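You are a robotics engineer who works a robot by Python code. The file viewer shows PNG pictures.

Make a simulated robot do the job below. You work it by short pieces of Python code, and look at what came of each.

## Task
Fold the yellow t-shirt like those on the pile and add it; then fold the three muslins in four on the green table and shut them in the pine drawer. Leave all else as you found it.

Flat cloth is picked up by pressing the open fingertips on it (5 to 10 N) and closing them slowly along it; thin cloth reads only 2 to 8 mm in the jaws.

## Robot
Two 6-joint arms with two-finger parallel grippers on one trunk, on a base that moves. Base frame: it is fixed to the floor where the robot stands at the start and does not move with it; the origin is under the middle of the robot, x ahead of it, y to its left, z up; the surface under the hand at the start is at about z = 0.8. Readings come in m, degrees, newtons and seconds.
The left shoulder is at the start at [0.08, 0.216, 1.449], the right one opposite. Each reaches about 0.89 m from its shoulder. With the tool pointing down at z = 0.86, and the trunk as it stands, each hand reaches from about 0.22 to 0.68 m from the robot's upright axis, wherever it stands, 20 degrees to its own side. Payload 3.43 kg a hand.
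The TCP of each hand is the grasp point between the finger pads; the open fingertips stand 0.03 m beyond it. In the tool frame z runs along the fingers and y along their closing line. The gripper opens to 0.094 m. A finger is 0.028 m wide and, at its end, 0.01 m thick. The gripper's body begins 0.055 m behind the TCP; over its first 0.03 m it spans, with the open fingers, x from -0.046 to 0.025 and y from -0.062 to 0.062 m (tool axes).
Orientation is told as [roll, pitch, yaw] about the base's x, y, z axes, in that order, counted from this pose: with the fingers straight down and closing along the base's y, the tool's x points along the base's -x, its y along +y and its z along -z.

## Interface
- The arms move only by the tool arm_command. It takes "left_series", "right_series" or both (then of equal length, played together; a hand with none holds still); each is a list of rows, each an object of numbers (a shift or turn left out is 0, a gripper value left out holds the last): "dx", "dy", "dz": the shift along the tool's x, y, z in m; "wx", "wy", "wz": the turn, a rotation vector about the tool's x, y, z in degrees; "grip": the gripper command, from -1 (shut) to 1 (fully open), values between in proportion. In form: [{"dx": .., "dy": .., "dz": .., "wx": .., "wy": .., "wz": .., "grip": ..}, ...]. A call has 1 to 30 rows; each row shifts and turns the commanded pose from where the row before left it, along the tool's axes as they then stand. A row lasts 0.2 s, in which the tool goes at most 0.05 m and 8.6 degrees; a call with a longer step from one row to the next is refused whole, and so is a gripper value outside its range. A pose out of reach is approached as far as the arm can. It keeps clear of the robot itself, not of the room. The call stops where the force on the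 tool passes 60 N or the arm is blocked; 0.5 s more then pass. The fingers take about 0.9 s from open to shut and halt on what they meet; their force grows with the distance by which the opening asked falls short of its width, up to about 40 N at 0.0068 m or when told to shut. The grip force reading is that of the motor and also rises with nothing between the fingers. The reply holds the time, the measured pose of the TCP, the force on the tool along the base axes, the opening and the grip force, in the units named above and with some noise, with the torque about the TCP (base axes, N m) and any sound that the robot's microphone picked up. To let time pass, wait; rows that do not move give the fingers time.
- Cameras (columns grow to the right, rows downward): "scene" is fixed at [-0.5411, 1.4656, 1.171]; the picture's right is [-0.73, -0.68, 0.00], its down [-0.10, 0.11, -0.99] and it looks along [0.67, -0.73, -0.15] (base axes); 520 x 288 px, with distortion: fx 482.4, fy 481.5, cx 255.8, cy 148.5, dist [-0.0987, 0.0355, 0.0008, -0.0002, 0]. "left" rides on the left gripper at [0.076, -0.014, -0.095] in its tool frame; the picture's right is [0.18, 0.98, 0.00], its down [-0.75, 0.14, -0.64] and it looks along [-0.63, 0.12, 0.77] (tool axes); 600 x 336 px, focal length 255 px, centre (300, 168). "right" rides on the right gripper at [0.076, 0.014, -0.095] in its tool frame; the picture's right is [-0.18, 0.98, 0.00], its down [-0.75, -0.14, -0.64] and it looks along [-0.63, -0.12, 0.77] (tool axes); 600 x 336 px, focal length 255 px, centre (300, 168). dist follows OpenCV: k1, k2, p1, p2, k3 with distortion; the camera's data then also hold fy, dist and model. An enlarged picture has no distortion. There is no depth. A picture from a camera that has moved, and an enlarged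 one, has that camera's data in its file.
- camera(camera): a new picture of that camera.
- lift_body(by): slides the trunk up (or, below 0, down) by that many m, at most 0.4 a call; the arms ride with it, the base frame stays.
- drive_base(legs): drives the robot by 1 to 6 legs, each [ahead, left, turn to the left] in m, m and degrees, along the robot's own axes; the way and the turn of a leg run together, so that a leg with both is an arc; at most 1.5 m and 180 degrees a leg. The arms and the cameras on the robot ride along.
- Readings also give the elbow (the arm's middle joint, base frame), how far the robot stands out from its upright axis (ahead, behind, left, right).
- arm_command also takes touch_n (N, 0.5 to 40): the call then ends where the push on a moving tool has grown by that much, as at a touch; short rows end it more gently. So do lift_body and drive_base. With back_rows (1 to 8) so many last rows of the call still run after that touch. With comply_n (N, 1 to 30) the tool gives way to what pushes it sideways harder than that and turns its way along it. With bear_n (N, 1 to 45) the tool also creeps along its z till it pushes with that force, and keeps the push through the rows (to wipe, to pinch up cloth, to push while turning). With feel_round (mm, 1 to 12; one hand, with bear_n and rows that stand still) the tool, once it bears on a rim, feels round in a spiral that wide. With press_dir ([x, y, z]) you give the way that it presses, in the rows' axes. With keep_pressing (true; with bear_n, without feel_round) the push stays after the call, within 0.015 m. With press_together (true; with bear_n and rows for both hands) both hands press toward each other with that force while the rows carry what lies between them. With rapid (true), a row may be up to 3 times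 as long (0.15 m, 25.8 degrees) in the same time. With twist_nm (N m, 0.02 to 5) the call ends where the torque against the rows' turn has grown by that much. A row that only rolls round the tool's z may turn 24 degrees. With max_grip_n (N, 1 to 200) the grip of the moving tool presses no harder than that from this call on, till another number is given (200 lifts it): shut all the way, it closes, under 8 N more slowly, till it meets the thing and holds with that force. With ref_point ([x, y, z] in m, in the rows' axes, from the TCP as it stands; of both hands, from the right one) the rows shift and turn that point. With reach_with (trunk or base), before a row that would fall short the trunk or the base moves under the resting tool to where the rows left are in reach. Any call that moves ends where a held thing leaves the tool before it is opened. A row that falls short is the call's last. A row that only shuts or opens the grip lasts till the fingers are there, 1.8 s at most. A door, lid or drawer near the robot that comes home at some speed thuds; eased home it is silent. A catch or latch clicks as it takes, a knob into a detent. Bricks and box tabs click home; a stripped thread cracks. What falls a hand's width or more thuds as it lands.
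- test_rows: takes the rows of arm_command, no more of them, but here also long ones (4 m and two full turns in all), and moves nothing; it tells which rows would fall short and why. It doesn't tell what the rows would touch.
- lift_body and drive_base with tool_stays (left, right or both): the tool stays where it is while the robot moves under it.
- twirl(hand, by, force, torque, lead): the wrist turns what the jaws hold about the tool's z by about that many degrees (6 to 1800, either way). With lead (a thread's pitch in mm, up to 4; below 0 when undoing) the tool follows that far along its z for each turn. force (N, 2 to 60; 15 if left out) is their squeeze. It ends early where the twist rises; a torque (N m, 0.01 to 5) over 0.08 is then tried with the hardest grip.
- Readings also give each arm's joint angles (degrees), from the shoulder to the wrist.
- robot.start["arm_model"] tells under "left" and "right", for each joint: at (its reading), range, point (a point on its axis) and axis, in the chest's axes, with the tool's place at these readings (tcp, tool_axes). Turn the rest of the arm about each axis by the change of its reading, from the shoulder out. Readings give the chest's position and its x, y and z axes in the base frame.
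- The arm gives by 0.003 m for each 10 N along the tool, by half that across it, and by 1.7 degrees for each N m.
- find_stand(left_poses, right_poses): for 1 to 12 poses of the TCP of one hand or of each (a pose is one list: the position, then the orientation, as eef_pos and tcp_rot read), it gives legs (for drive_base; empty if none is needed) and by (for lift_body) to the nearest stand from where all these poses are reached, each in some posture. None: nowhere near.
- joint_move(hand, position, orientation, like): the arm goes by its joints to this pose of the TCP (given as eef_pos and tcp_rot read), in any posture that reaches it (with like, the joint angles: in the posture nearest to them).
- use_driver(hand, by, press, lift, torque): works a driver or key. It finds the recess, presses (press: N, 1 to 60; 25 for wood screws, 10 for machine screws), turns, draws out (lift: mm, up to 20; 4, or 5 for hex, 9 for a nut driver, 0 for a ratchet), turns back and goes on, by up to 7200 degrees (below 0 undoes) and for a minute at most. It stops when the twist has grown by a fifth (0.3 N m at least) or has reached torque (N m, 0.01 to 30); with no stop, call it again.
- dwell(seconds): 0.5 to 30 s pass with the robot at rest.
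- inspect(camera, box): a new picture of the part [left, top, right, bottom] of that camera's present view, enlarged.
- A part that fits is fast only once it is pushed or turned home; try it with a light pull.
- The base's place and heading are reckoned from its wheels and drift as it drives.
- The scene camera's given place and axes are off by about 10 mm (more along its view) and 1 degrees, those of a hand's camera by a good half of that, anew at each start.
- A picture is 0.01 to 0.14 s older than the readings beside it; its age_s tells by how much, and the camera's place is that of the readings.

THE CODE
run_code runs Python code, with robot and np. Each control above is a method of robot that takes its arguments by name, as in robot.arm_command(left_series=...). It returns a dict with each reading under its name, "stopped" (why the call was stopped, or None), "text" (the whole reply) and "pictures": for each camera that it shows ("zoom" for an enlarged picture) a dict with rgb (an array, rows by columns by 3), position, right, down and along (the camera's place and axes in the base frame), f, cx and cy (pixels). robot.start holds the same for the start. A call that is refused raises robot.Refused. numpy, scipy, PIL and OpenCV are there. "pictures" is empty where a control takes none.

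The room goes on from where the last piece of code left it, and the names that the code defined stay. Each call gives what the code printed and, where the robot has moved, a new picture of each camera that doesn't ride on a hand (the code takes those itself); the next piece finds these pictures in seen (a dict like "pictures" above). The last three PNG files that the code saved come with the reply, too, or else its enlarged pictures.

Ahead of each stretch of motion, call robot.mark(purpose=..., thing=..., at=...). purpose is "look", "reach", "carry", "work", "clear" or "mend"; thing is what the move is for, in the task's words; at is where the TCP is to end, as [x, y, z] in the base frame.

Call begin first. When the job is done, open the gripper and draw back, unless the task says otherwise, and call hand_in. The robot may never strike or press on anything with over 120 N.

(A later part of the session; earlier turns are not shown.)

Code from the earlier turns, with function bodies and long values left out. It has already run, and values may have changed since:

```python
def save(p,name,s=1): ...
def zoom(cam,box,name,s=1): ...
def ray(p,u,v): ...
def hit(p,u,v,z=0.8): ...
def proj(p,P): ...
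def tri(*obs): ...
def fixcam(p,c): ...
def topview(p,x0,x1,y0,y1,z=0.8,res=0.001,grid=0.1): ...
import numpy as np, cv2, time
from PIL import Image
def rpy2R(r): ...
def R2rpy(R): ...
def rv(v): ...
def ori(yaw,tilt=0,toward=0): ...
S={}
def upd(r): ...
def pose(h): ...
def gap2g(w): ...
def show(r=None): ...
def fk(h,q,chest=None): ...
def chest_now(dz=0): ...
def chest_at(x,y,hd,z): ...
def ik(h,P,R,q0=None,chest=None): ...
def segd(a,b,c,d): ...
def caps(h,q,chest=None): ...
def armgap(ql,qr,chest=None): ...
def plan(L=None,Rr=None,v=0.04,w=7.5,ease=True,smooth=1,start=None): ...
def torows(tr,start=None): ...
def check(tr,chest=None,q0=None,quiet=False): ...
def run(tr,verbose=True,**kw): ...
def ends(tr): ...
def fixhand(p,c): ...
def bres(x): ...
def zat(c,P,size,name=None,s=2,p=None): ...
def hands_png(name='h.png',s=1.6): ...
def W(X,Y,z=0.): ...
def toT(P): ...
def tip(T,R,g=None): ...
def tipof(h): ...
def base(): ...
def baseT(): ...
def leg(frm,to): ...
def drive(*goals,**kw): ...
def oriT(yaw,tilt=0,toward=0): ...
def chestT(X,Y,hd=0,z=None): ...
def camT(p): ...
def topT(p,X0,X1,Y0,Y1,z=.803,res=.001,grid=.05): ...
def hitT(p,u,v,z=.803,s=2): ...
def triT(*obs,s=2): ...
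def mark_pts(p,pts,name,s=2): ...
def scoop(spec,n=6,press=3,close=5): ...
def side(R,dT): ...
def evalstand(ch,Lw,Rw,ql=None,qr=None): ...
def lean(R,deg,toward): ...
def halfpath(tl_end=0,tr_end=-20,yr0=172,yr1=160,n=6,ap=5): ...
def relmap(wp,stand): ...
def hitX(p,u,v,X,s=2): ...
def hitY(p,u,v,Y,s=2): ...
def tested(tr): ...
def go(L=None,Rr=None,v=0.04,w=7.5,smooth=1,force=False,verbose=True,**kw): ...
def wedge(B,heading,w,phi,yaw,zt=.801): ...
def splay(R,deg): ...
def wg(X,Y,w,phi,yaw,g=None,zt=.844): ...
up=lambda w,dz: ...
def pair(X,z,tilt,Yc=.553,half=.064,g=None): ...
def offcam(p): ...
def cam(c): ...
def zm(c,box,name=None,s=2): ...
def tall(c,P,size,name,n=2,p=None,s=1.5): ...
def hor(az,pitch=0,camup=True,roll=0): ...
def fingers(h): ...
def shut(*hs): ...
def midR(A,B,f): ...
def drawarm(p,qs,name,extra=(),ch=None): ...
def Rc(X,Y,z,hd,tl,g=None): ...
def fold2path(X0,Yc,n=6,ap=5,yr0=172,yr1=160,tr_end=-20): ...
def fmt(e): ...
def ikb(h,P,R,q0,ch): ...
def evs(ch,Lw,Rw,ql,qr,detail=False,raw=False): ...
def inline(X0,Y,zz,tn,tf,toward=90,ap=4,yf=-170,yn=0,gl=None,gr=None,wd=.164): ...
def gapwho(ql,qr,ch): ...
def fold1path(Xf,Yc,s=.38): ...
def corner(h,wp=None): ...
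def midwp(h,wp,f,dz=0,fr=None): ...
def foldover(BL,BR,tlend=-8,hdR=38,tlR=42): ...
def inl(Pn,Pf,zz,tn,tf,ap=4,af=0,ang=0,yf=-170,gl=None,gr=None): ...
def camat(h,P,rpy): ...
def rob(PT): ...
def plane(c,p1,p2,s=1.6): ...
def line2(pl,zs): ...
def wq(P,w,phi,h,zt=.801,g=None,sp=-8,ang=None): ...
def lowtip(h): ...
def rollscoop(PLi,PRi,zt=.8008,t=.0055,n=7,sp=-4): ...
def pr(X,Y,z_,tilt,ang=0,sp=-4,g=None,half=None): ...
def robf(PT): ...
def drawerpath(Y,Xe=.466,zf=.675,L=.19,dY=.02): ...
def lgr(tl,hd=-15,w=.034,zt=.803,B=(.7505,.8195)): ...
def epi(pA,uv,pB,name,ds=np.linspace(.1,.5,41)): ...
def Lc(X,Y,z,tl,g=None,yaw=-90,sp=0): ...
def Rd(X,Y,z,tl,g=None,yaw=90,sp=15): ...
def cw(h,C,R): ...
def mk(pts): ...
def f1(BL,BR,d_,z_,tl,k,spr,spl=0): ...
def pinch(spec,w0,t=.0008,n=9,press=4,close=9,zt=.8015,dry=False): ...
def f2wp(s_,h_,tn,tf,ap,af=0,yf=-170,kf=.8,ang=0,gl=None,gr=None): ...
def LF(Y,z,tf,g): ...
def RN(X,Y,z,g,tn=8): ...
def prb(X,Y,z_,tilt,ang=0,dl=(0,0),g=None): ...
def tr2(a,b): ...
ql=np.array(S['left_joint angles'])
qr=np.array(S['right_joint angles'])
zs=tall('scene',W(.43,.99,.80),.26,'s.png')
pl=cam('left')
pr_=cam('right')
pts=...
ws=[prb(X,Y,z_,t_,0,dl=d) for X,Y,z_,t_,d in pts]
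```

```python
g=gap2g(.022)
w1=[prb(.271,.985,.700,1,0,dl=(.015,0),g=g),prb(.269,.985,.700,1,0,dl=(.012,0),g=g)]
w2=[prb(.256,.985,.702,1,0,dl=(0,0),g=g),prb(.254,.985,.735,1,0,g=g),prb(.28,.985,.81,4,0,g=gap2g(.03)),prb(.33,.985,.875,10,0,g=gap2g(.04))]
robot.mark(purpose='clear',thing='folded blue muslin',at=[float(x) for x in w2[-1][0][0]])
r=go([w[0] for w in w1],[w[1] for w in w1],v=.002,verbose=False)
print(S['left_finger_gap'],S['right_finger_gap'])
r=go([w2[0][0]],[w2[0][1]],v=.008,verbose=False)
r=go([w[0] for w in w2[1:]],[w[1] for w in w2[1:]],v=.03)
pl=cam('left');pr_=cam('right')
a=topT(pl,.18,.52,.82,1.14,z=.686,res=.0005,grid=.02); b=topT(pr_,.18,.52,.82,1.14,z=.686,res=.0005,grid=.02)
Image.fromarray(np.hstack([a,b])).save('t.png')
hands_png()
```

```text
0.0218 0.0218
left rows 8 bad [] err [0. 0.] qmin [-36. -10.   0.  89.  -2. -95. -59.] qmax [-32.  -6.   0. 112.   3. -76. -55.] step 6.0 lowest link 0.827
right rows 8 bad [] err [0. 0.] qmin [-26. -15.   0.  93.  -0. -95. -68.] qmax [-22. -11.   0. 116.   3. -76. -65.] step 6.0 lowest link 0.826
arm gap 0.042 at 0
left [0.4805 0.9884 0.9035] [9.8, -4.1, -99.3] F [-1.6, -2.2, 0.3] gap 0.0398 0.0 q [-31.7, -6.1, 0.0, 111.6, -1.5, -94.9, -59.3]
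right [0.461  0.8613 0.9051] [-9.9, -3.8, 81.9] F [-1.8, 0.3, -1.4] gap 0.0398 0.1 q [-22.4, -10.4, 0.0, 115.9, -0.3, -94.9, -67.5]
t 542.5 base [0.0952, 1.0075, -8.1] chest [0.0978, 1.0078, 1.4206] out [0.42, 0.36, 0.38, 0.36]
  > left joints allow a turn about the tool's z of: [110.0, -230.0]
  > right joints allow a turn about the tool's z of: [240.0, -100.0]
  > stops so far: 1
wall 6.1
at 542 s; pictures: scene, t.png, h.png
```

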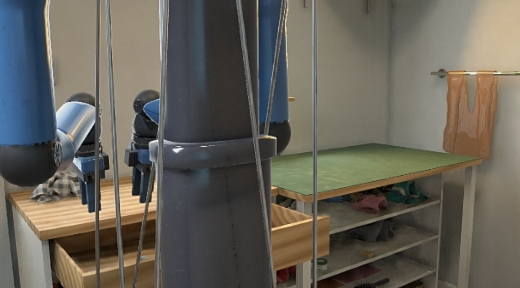

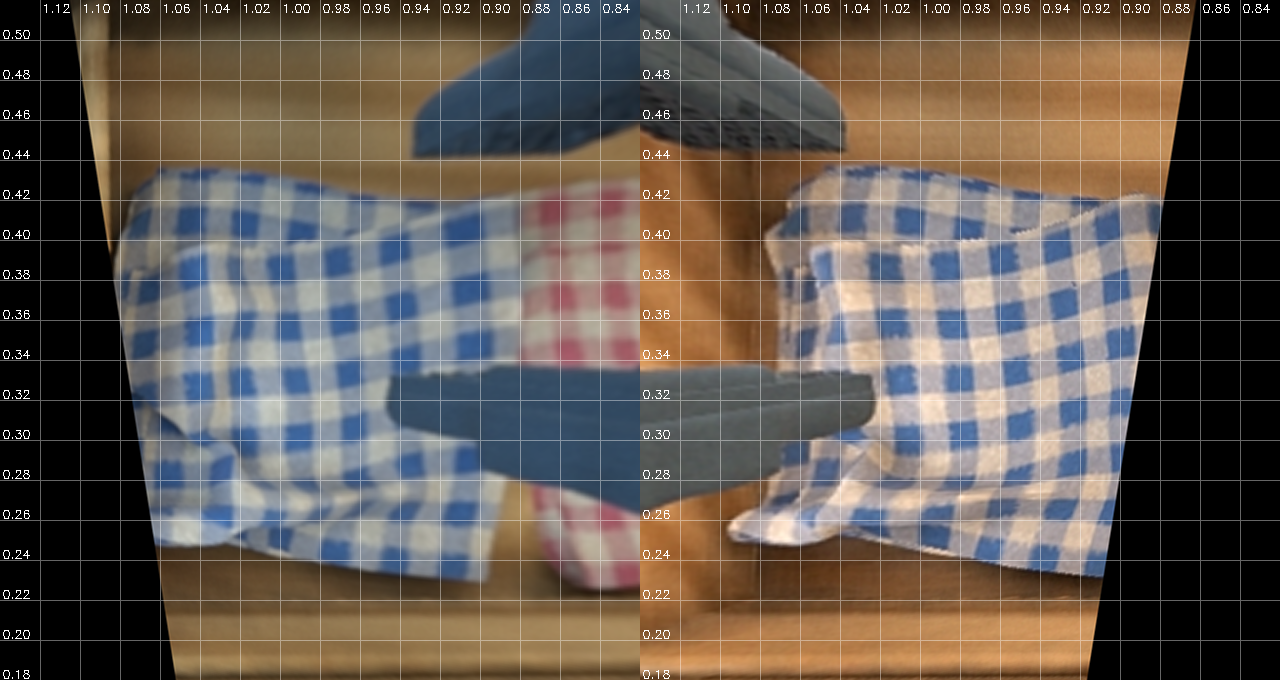

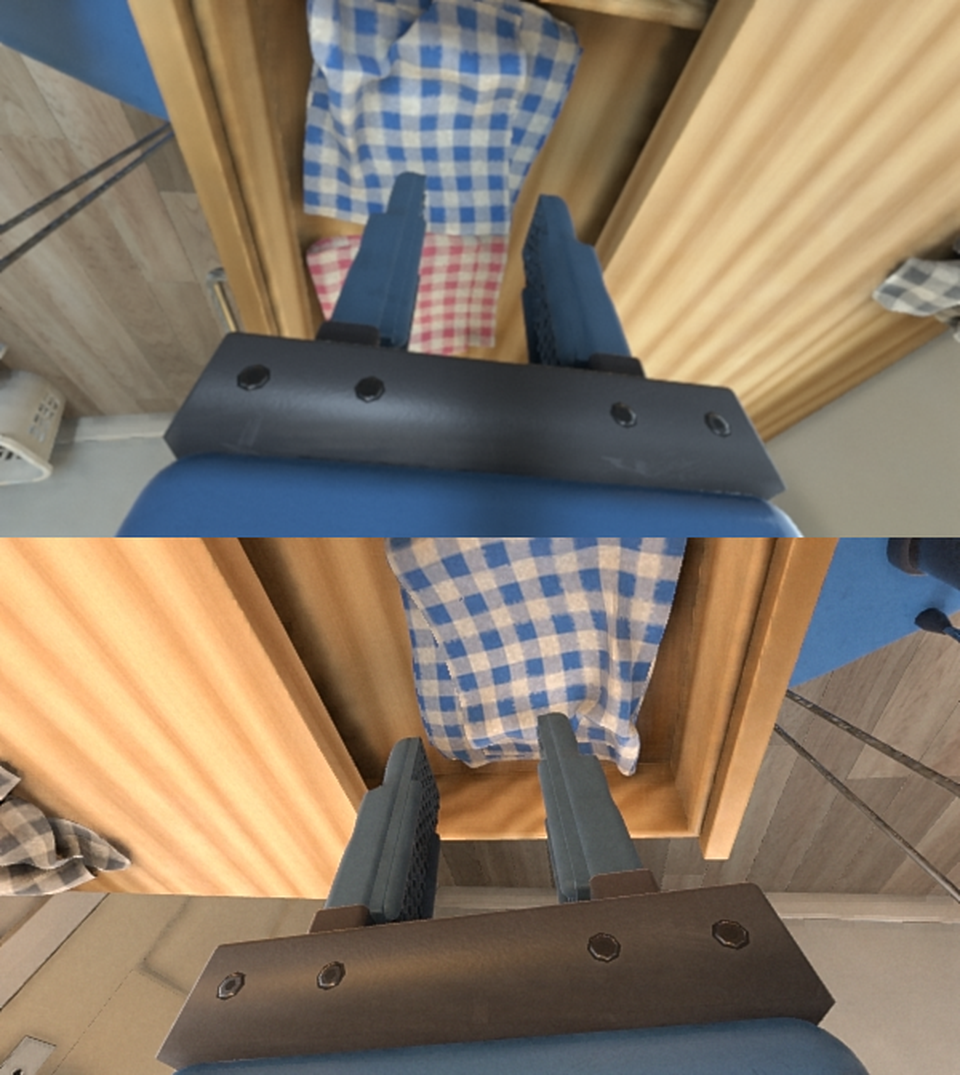

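```python
zr=zat('right',W(.33,1.04,.69),.17,'zr.png'); zl=zat('left',W(.33,1.02,.69),.17,'zl.png')
zs=zat('scene',W(.33,1.03,.72),.16,'s.png')
```

```text
at 542 s; pictures: zr.png, zl.png, s.png
```

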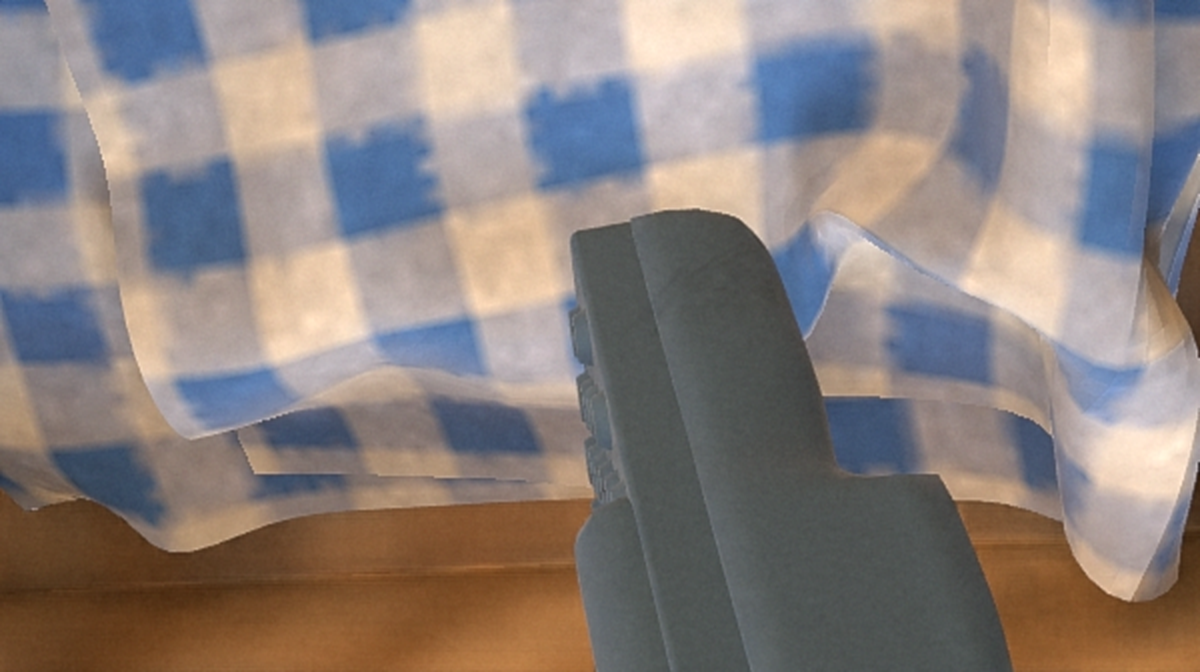

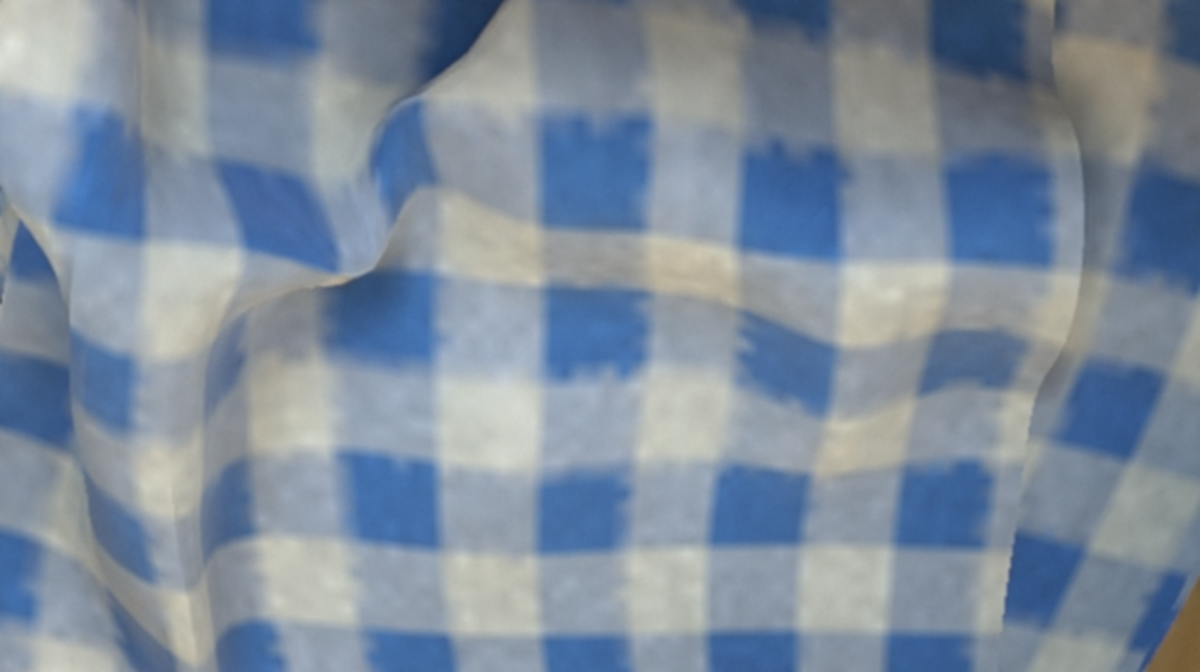

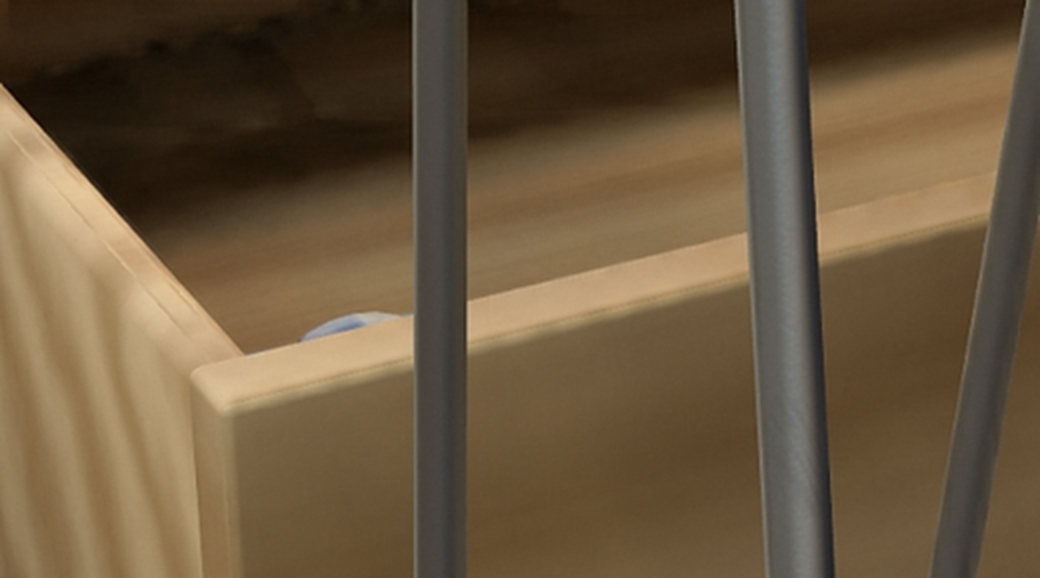

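```python
print([hitX(zs,365,313,X).round(3) for X in(.255,.27,.30)])
print(triT((zr,820,212),(zl,420,95)))
print(triT((zr,190,437),(zl,1052,0)))
print([toT(hit(zr,1135/2,598/2,z_)).round(3) for z_ in(.69,.70,.71,.72)])
g1=zat('scene',W(.80,1.0,.83),.13,'s.png')
```

```text
[array([0.255, 1.079, 0.758]), array([0.27 , 1.074, 0.752]), array([0.3  , 1.066, 0.739])]
(array([0.3018, 1.0398, 0.6614]), array([0.0019, 0.0019]))
(array([0.3946, 1.0664, 0.6695]), array([0.0049, 0.0049]))
[array([0.256, 1.092, 0.69 ]), array([0.257, 1.083, 0.7  ]), array([0.259, 1.075, 0.71 ]), array([0.26 , 1.066, 0.72 ])]
at 542 s; pictures: s.png
```

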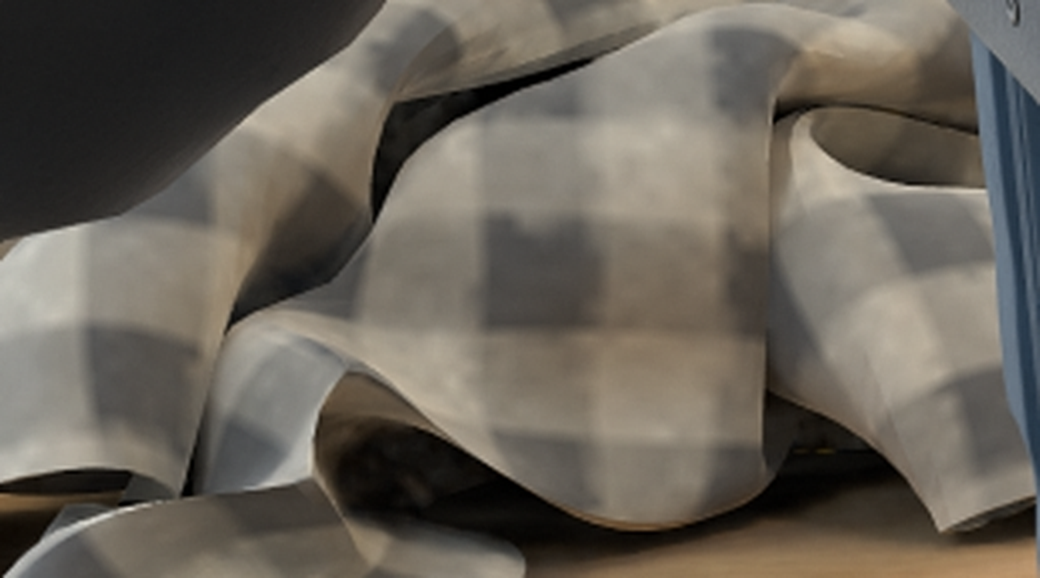

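```python
gs=tall('scene',W(.80,1.0,.83),.18,'s.png',n=1,s=2)
gl=zm('left',[480,110,600,230]);gr=zm('right',[0,130,130,240])
save(gl,'zl.png',2);save(gr,'zr.png',2)
```

```text
at 542 s; pictures: s.png, zl.png, zr.png
```

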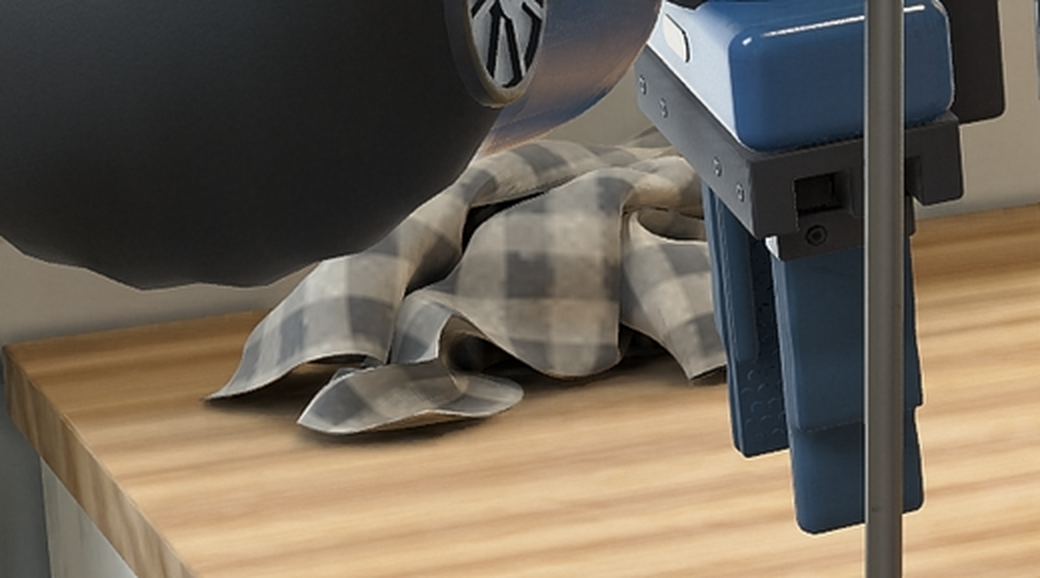

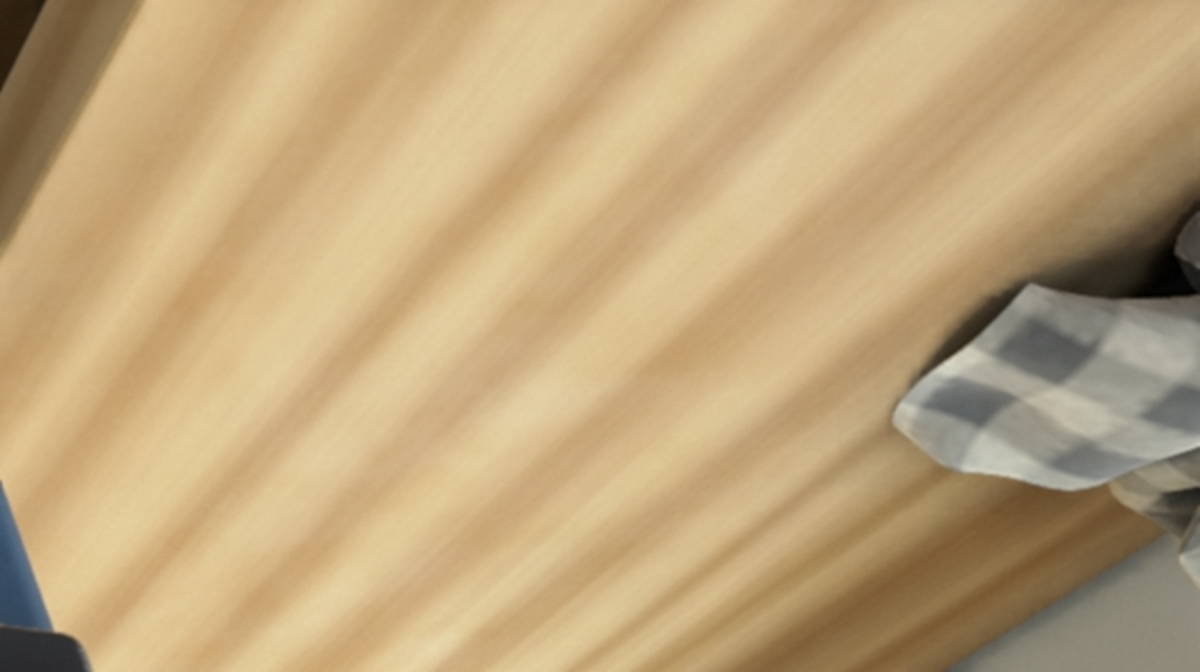

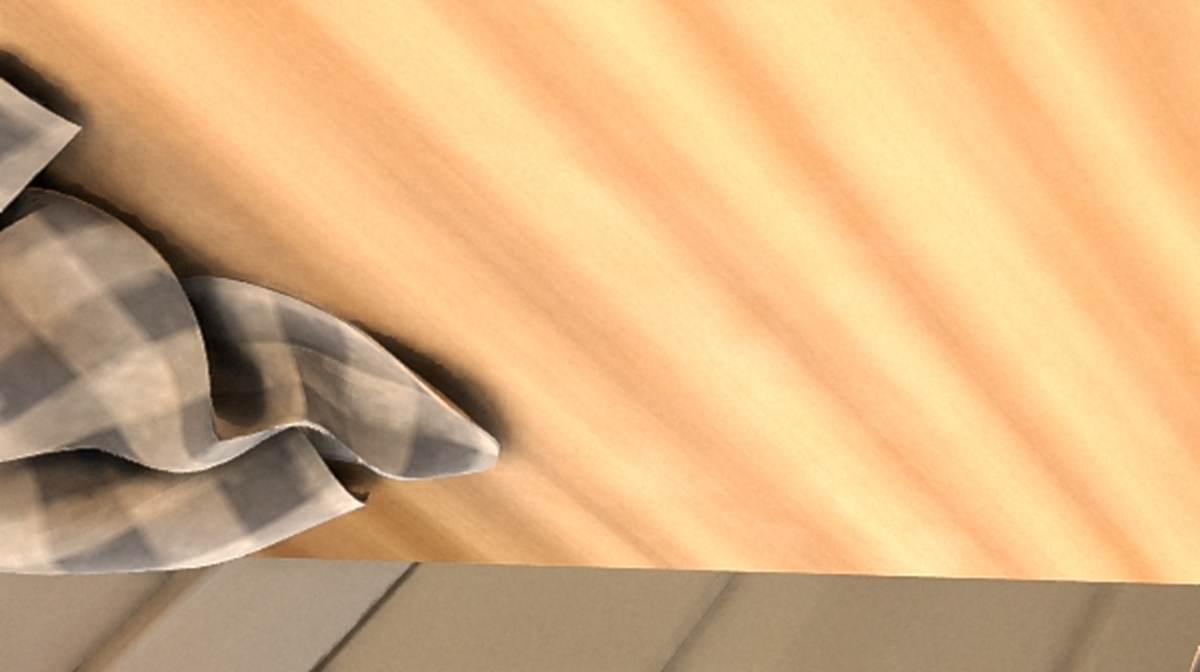

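```python
print('b tip',triT((gs,300,421),(gr,497,455)))
print('b right',triT((gs,522,393),(gr,215,278)))
print('c',triT((gs,205,399),(gr,364,505)))
print('a',triT((gs,692,381),(gr,80,127),(gl,1030,285)))
print('b arch',triT((gs,450,318),(gr,305,424)))
print('b left ridge',triT((gs,345,372),(gr,400,478)))
lh=tip(W(.67,1.085,1.05),hor(-8,42,True,0),gap2g(.07))
rr=tip(W(.39,.84,1.10),hor(48,0,False),gap2g(.05))
l0=pose('left');r0=pose('right')
lm=tip(W(.45,1.10,.97),midR(l0[1],lh[1],.45),gap2g(.05)); rm=tip(W(.35,.84,.97),midR(r0[1],rr[1],.4),gap2g(.05))
tr=plan([lm,lh],[rm,rr],.045,8); check(tr); print(tested(tr))
```

```text
b tip (array([0.7352, 1.084 , 0.809 ]), array([0.0039, 0.0039]))
b right (array([0.7521, 1.0157, 0.8064]), array([0.0006, 0.0006]))
c (array([0.7954, 1.1004, 0.8101]), array([0.0001, 0.0001]))
a (array([0.7372, 0.9707, 0.8046]), array([0.0037, 0.0002, 0.0037]))
b arch (array([0.7245, 1.0404, 0.8352]), array([0.0056, 0.0056]))
b left ridge (array([0.7362, 1.0705, 0.8241]), array([0.0018, 0.0018]))
left rows 15 bad [14] err [1.5 1.9] qmin [ -31.   -5.    0.   90.  -14.  -97. -171.] qmax [-15.  25.   0. 115.  -4. -67. -67.] step 9.0 lowest link 0.984
right rows 15 bad [] err [0. 0.] qmin [-16. -17.   0. 120.   5. -96. -85.] qmax [ 33. -12.   0. 127.  88. -81. -71.] step 7.0 lowest link 0.983
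arm gap 0.068 at 0
left hand would fall short: row 15 (row 15: joint 6 at its end (1 is at the shoulder); short by 0.003 m and 1.0 degrees; the last pose is in reach with the trunk moved by 0.05 m; with reach_with the robot looks for a place from which the rows are in reach)
right hand would fall short: row 14, 15 (row 14: the arm would meet the robot's body; short by 0.01 m and 5.0 degrees; the last pose is in reach with the trunk moved by -0.05 m; with reach_with the robot looks for a place from which the rows are in reach)
at 542 s; pictures: scene
```

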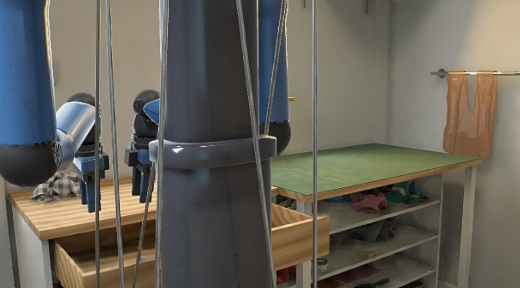

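```python
lh=tip(W(.675,1.06,1.06),hor(-16,42,True,-15),gap2g(.07))
rr=tip(W(.425,.885,1.04),hor(46,0,False),gap2g(.05))
lm=tip(W(.45,1.10,.98),midR(l0[1],lh[1],.45),gap2g(.05)); rm=tip(W(.36,.87,.96),midR(r0[1],rr[1],.4),gap2g(.05))
tr=plan([lm,lh],[rm,rr],.045,8); ok,_=check(tr); t=tested(tr); print(t)
if ok and 'short' not in t:
    robot.mark(purpose='reach',thing='grey muslin',at=[float(x) for x in lh[0]-[0,0,.14]])
    run(tr,False)
    r=upd(robot.lift_body(by=-.13)); show(r); print(r['stopped'])
    print(toT(tipof('left')),toT(tipof('right')))
    gl=zat('left',W(.80,1.0,.83),.24,'zl.png')
    gs=tall('scene',W(.80,1.0,.83),.18,'s.png',n=1,s=2)
    hands_png()
```

```text
left rows 14 bad [] err [0. 0.] qmin [ -30.   -5.    0.   89.  -10.  -97. -167.] qmax [-14.  27.   0. 117.   2. -67. -68.] step 9.0 lowest link 0.987
right rows 14 bad [] err [0. 0.] qmin [-17. -17.   0. 109.   5. -93. -87.] qmax [ 21. -12.   0. 126.  89. -65. -70.] step 7.0 lowest link 0.983
arm gap 0.067 at 0
every row is in reach
left [0.8079 0.9546 0.9506] [16.0, 45.7, 177.4] F [-0.9, -1.5, 0.0] gap 0.0698 0.0 q [-14.4, 27.1, 0.0, 88.5, 1.5, -67.7, -166.8]
right [0.5296 0.7923 0.9103] [-43.8, -90.0, 81.4] F [-0.9, 3.4, -1.3] gap 0.0495 0.1 q [19.4, -16.8, 0.0, 109.5, 88.7, -65.2, -87.1]
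t 547.9 base [0.0953, 1.0075, -8.1] chest [0.0976, 1.0078, 1.2905] out [0.74, 0.36, 0.38, 0.36]
  > stops so far: 1
None
[0.6756 1.0598 0.9305] [0.4244 0.885  0.9103]
at 548 s; pictures: scene, zl.png, s.png, h.png
```

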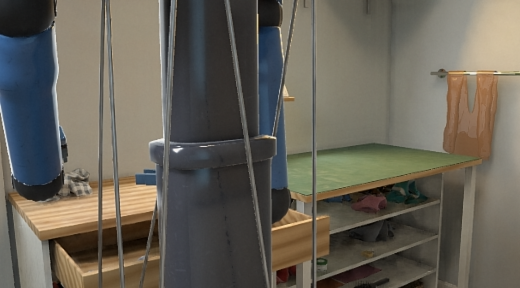

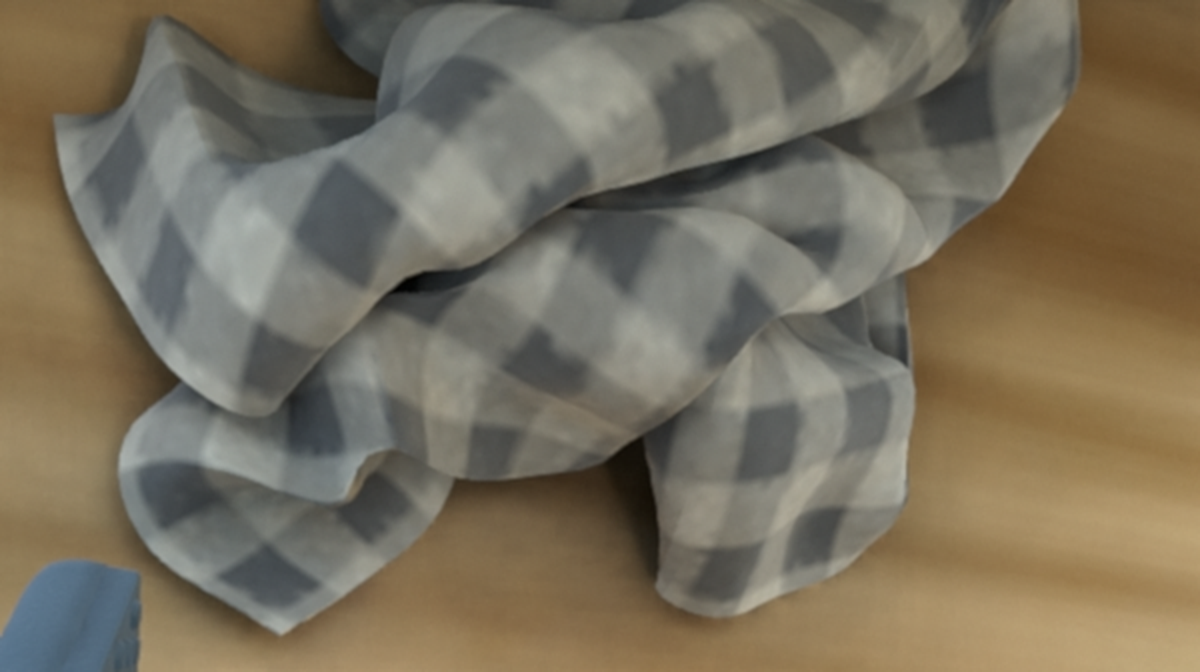

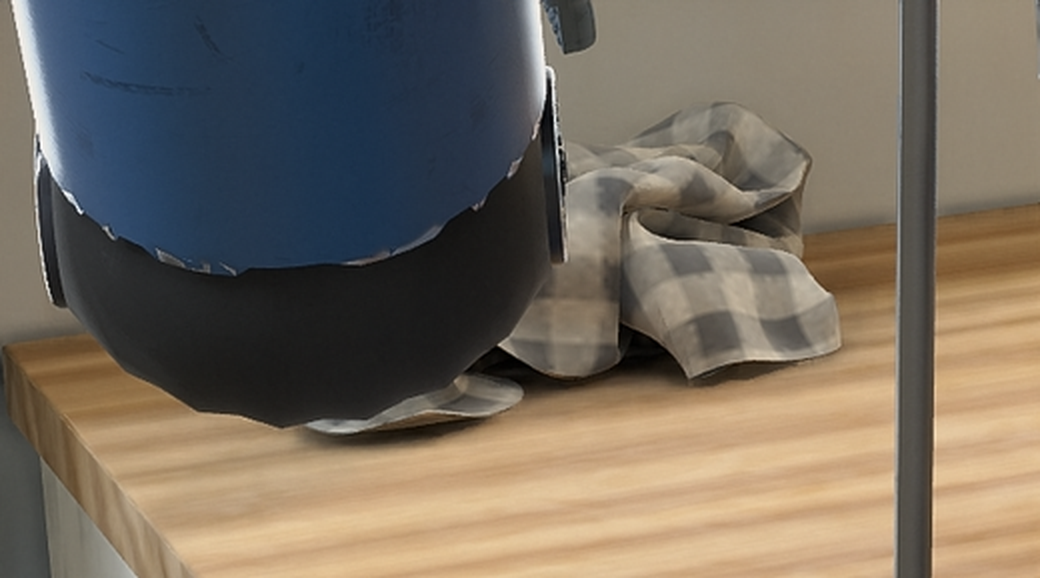

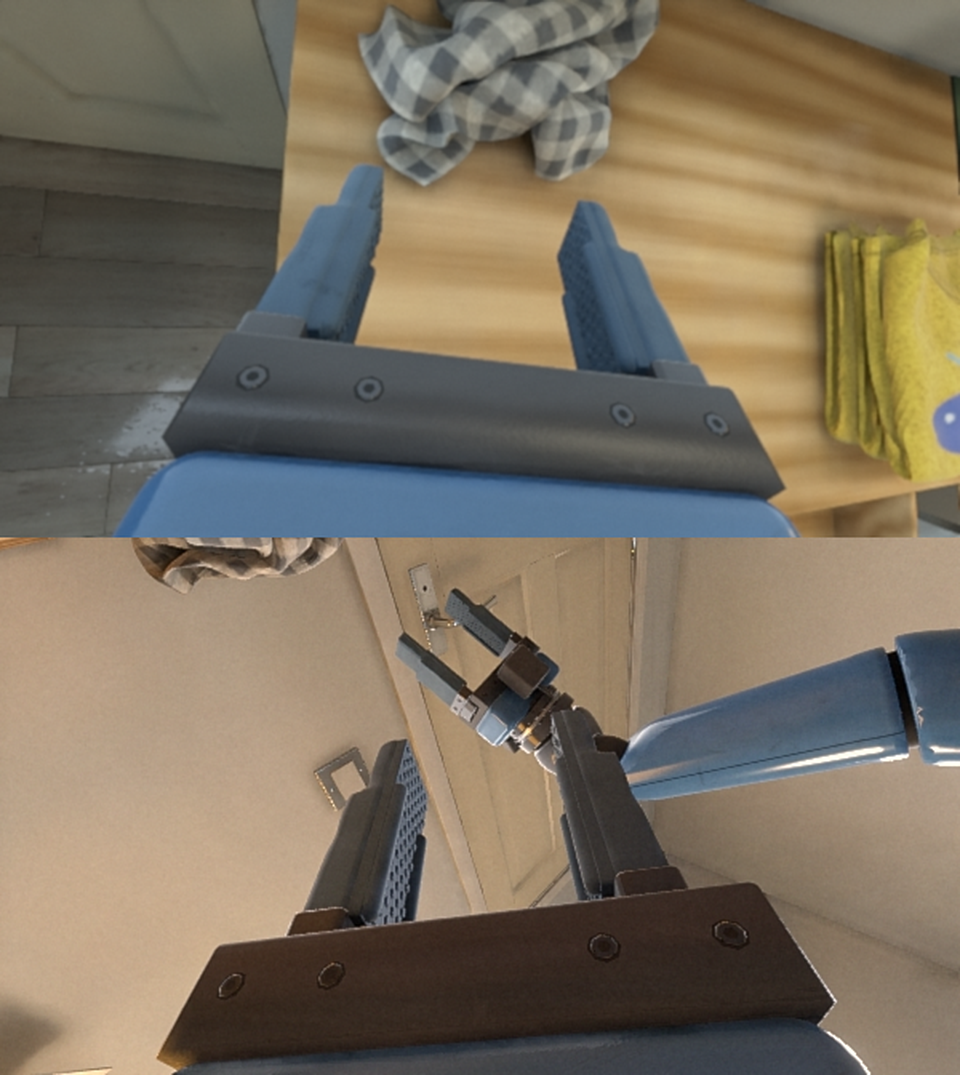

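```python
print(triT((gl,262,413),(g1,128,470)), triT((gl,280,370),(g1,140,385)))
print(triT((gl,345,225),(g1,160,195)), triT((gl,555,195),(g1,415,45)),triT((gl,545,365),(g1,545,270)))
print('corner b',triT((gl,283,632),(gr,497,455)))
for uv in [(345,225),(450,200),(480,130),(580,90),(690,105)]: print(uv,[hitT(gl,*uv,z_).round(3) for z_ in(.845,.865)])
im=topT(cam('left'),.70,.95,.88,1.14,z=.855,res=.0004,grid=.02); Image.fromarray(im).save('t.png')
```

```text
(array([0.7577, 1.0633, 0.8257]), array([0.0028, 0.0028])) (array([0.7616, 1.0611, 0.8354]), array([0.0036, 0.0036]))
(array([0.7788, 1.0541, 0.8556]), array([0.0043, 0.0043])) (array([0.7846, 1.021 , 0.8688]), array([0.0046, 0.0046])) (array([0.7706, 1.0106, 0.84  ]), array([0.0047, 0.0047]))
corner b (array([0.715 , 1.0644, 0.8175]), array([0.0071, 0.0071]))
(345, 225) [array([0.786, 1.056, 0.845]), array([0.773, 1.06 , 0.865])]
(450, 200) [array([0.795, 1.037, 0.845]), array([0.782, 1.043, 0.865])]
(480, 130) [array([0.81 , 1.032, 0.845]), array([0.795, 1.038, 0.865])]
(580, 90) [array([0.824, 1.012, 0.845]), array([0.808, 1.02 , 0.865])]
(690, 105) [array([0.827, 0.989, 0.845]), array([0.81 , 0.999, 0.865])]
at 548 s; pictures: t.png
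```

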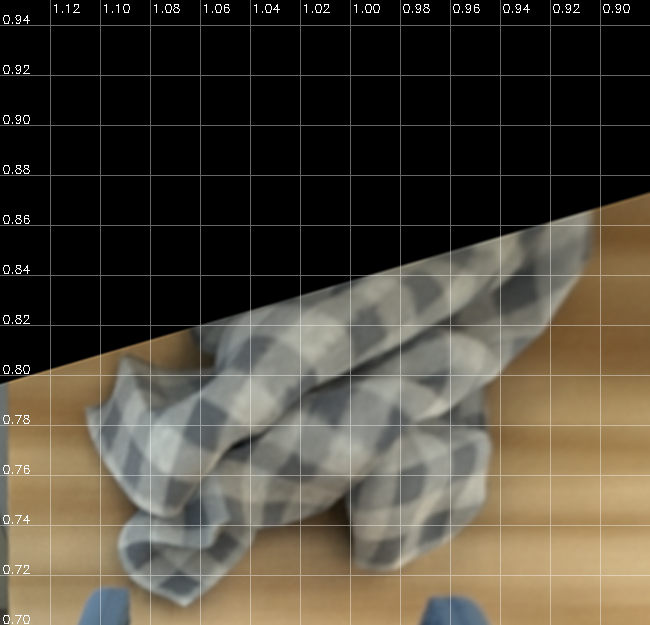

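```python
ql=np.array(S['left_joint angles'])
for az,pt,ro in [(-35,45,0),(-35,38,0),(-30,38,0),(-30,34,0),(-25,38,-5)]:
    w=tip(W(.797,1.038,.843),hor(az,pt,True,ro)); q,a,b=ikb('left',w[0],w[1],ql,chestT(*baseT())); print(az,pt,ro,q.round(),round(a,1),round(b,1))
```

```text
-35 45 0 [ -16.   63.    0.    3.  -19.  -15. -171.] 14.4 20.6
-35 38 0 [ -15.   61.    0.    3.  -19.   -7. -171.] 11.9 19.6
-30 38 0 [ -15.   61.    0.    3.  -16.   -9. -171.] 9.6 15.4
-30 34 0 [ -15.   60.    0.    3.  -16.   -3. -171.] 8.9 14.8
-25 38 -5 [ -15.   62.    0.    3.   -9.  -11. -171.] 7.2 10.5
at 548 s; pictures: none, as the robot has not moved
```

```python
b=baseT()
for P in [(.797,1.038,.843),(.783,1.05,.838)]:
  for zc in (1.29,1.24,1.19):
    for az,pt,ro in [(-30,35,-22),(-25,30,-15),(-16,36,-12),(-16,28,-10)]:
        w=tip(W(*P),hor(az,pt,True,ro)); q,a,c=ikb('left',w[0],w[1],ql,chestT(b[0],b[1],b[2],zc)); print(P,zc,az,pt,ro,q.round(),round(a,1),round(c,1))
print(S['trunk travel left (down, up)'])
```

```text
(0.797, 1.038, 0.843) 1.29 -30 35 -22 [ -13.   51.    0.   27.    8.  -25. -171.] 10.2 11.4
(0.797, 1.038, 0.843) 1.29 -25 30 -15 [ -14.   50.    0.   25.    3.  -15. -171.] 6.4 9.4
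(0.797, 1.038, 0.843) 1.29 -16 36 -12 [ -14.   55.    0.   18.    2.  -19. -171.] 1.1 1.3
(0.797, 1.038, 0.843) 1.29 -16 28 -10 [ -14.   50.    0.   22.    1.  -10. -171.] 1.3 2.0
(0.797, 1.038, 0.843) 1.24 -30 35 -22 [ -13.   48.    0.   42.    9.  -37. -171.] 7.7 10.0
(0.797, 1.038, 0.843) 1.24 -25 30 -15 [ -14.   45.    0.   44.    4.  -29. -171.] 6.0 8.8
(0.797, 1.038, 0.843) 1.24 -16 36 -12 [ -14.   48.    0.   41.    3.  -35. -171.] 0.5 0.8
(0.797, 1.038, 0.843) 1.24 -16 28 -10 [ -14.   44.    0.   44.    1.  -26. -171.] 1.2 1.8
(0.797, 1.038, 0.843) 1.19 -30 35 -22 [ -12.   47.    0.   51.   11.  -46. -171.] 6.6 8.8
(0.797, 1.038, 0.843) 1.19 -25 30 -15 [ -13.   44.    0.   54.    6.  -39. -171.] 5.6 8.2
(0.797, 1.038, 0.843) 1.19 -16 36 -12 [ -14.   47.    0.   51.    3.  -45. -171.] 0.3 0.5
(0.797, 1.038, 0.843) 1.19 -16 28 -10 [ -14.   43.    0.   55.    1.  -35. -171.] 1.1 1.7
(0.783, 1.05, 0.838) 1.29 -30 35 -22 [ -13.   45.    0.   37.    8.  -29. -171.] 8.9 11.5
(0.783, 1.05, 0.838) 1.29 -25 30 -15 [ -13.   43.    0.   37.    3.  -21. -171.] 6.6 9.8
(0.783, 1.05, 0.838) 1.29 -16 36 -12 [ -13.   46.    0.   34.    2.  -27. -171.] 1.1 1.7
(0.783, 1.05, 0.838) 1.29 -16 28 -10 [ -14.   43.    0.   36.    1.  -16. -171.] 1.7 2.5
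(0.783, 1.05, 0.838) 1.24 -30 35 -22 [ -12.   43.    0.   49.   10.  -40. -171.] 7.7 10.3
(0.783, 1.05, 0.838) 1.24 -25 30 -15 [ -13.   40.    0.   51.    5.  -32. -171.] 6.4 9.2
(0.783, 1.05, 0.838) 1.24 -16 36 -12 [ -13.   43.    0.   49.    3.  -38. -171.] 0.9 1.3
(0.783, 1.05, 0.838) 1.24 -16 28 -10 [ -14.   39.    0.   51.    1.  -28. -171.] 1.6 2.4
(0.783, 1.05, 0.838) 1.19 -30 35 -22 [ -11.   44.    0.   58.   11.  -49. -171.] 6.8 9.1
(0.783, 1.05, 0.838) 1.19 -25 30 -15 [ -13.   40.    0.   60.    6.  -41. -171.] 6.0 8.6
(0.783, 1.05, 0.838) 1.19 -16 36 -12 [ -13.   43.    0.   58.    3.  -47. -171.] 0.7 1.0
(0.783, 1.05, 0.838) 1.19 -16 28 -10 [ -13.   39.    0.   61.    1.  -38. -171.] 1.5 2.2
[-0.622, 0.218]
at 548 s; pictures: none, as the robot has not moved
```

```python
Rg=hor(-13,37,True,-12)
wg=tip(W(.790,1.050,.840),Rg,gap2g(.052)); wa=(wg[0]-Rg[:,2]*.035+[0,0,.015],Rg,gap2g(.052))
print([toT(wg[0]+Rg@np.array([0,s*.026,.03])).round(3) for s in(-1,1)])
robot.mark(purpose='reach',thing='grey muslin',at=[float(x) for x in wg[0]])
r=go([wa,wg],v=.025)
gl=zat('left',tipof('left'),.12,'zl.png')
hands_png()
```

```text
[array([0.793, 1.076, 0.836]), array([0.787, 1.024, 0.844])]
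left rows 7 bad [] err [0. 0.] qmin [ -14.   29.    0.   31.    0.  -62. -168.] qmax [ -14.   48.    0.   82.    1.  -26. -167.] step 11.0 lowest link 0.882
arm gap 0.205 at 4
left [0.9176 0.9266 0.8581] [15.2, 51.3, 177.2] F [-1.7, -3.0, -0.4] gap 0.0507 0.0 q [-13.5, 48.5, 0.0, 30.7, 0.6, -26.3, -168.8]
right [0.5298 0.7923 0.9091] [-8.7, -90.0, 46.2] F [-1.1, 3.4, -1.1] gap 0.0495 0.0 q [19.4, -16.8, 0.0, 109.3, 88.8, -65.2, -87.3]
t 550.0 base [0.0952, 1.0076, -8.1] chest [0.0978, 1.0077, 1.2904] out [0.86, 0.36, 0.38, 0.36]
  > left joints allow a turn about the tool's z of: [0.0, -340.0]
  > stops so far: 1
wall 4.8
at 550 s; pictures: scene, zl.png, h.png
```

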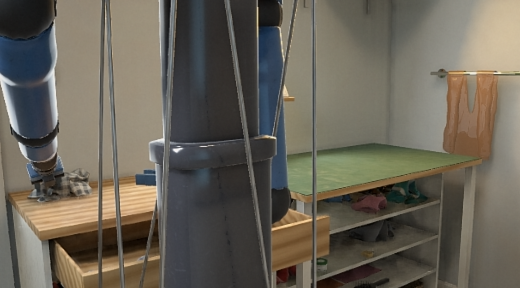

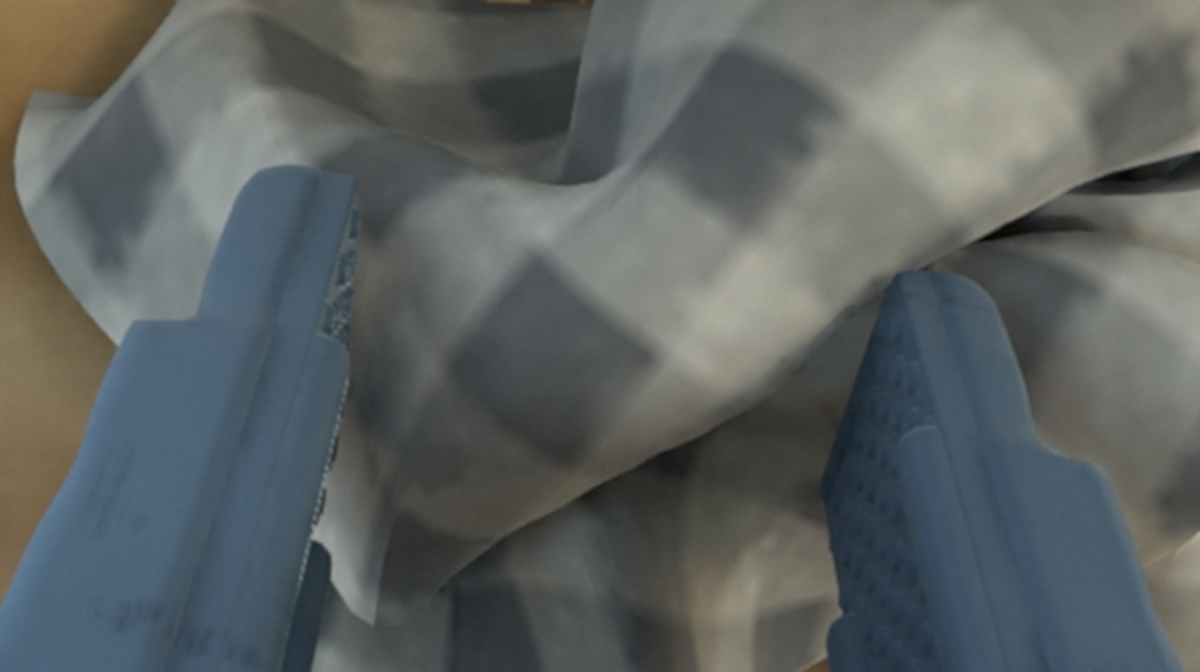

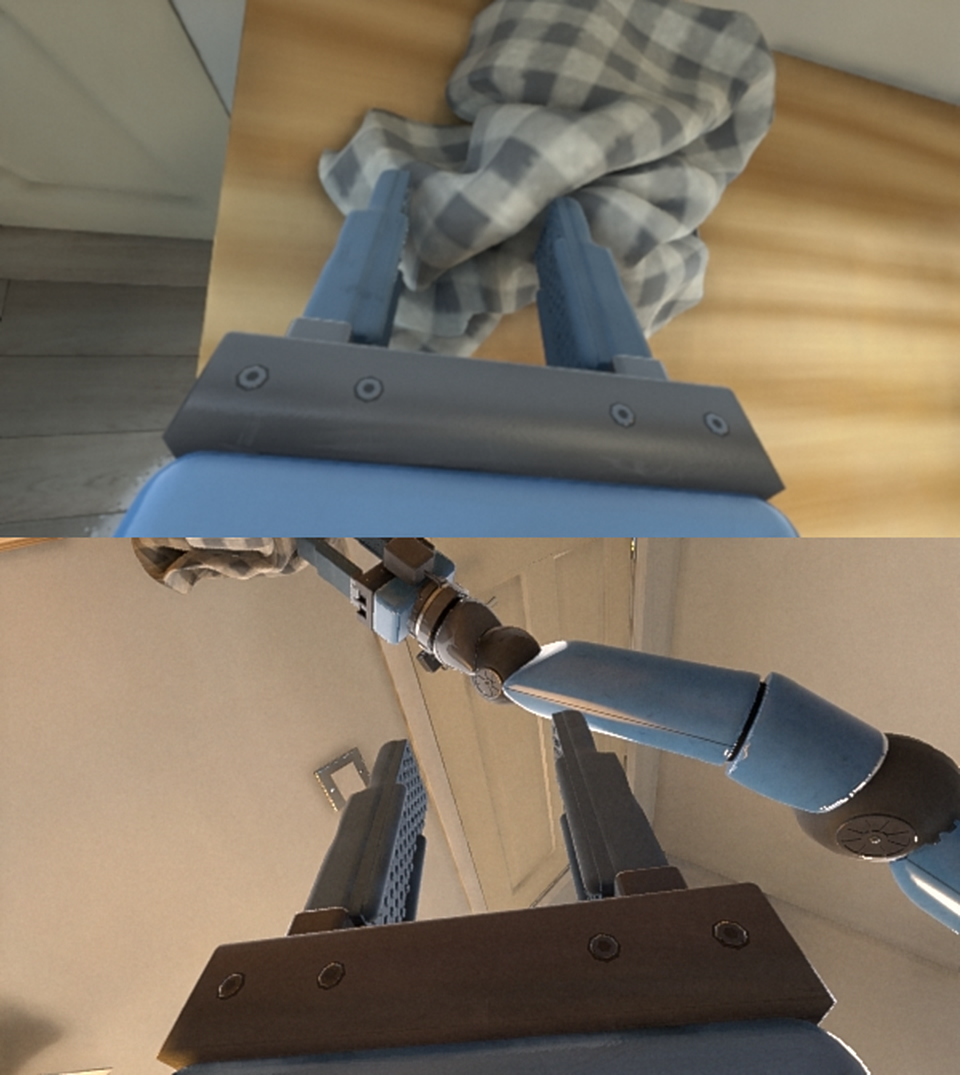

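```python
robot.mark(purpose='carry',thing='grey muslin',at=[float(x) for x in W(.55,1.05,1.44)])
r=shut('left')
STA=(.02,-.14,0)
lc=relmap(tip(W(.60,-.10,1.45-.21),oriT(-105,72,-15)),STA)
l1=tip(W(.775,1.048,.90),Rg); l2=tip(W(.72,1.045,1.05),midR(Rg,lc[1],.4)); l3=tip(W(.62,1.048,1.19),midR(Rg,lc[1],.85))
tr=plan([l1,l2,l3,lc],None,.04,7.5); check(tr); print(tested(tr))
r=go([l1,l2],v=.03)
gs=tall('scene',W(.74,1.0,.94),.34,'s.png',n=1,s=2)
hands_png()
```

```text
left [0.9181 0.9267 0.858 ] [15.2, 51.3, 177.2] F [-1.7, -1.6, -1.3] gap 0.0027 4.9 q [-13.4, 48.7, 0.0, 30.3, 0.7, -26.1, -168.9]
right [0.5298 0.7923 0.909 ] [-8.9, -90.0, 46.4] F [-1.1, 3.4, -1.2] gap 0.0495 0.0 q [19.4, -16.8, 0.0, 109.2, 88.8, -65.2, -87.3]
t 555.2 base [0.0952, 1.0075, -8.1] chest [0.0979, 1.0077, 1.2904] out [0.86, 0.36, 0.38, 0.36]
  > left joints allow a turn about the tool's z of: [0.0, -340.0]
  > stops so far: 1
left rows 15 bad [] err [0. 0.] qmin [ -23.   32.    0.   48.   -8. -100. -167.] qmax [-14.  43.   0. 140.   4. -38. -89.] step 12.0 lowest link 0.919
arm gap 0.209 at 0
every row is in reach
left rows 9 bad [] err [0. 0.] qmin [ -14.   35.    0.   44.   -0.  -65. -168.] qmax [ -14.   44.    0.   91.    4.  -35. -138.] step 10.0 lowest link 0.909
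arm gap 0.208 at 0
left [0.8448 0.9353 1.0644] [51.1, 38.0, -142.2] F [-0.5, -2.2, -1.4] gap 0.0027 4.9 q [-14.2, 34.4, 0.0, 91.0, 3.2, -65.1, -138.1]
right [0.5299 0.7922 0.909 ] [-3.5, -90.0, 41.0] F [-1.1, 3.6, -1.8] gap 0.0495 0.0 q [19.4, -16.8, 0.0, 109.2, 88.8, -65.2, -87.3]
t 557.4 base [0.0952, 1.0075, -8.1] chest [0.098, 1.0076, 1.2904] out [0.78, 0.36, 0.38, 0.36]
  > left joints allow a turn about the tool's z of: [30.0, -310.0]
  > stops so far: 1
wall 8.2
at 558 s; pictures: scene, s.png, h.png
```

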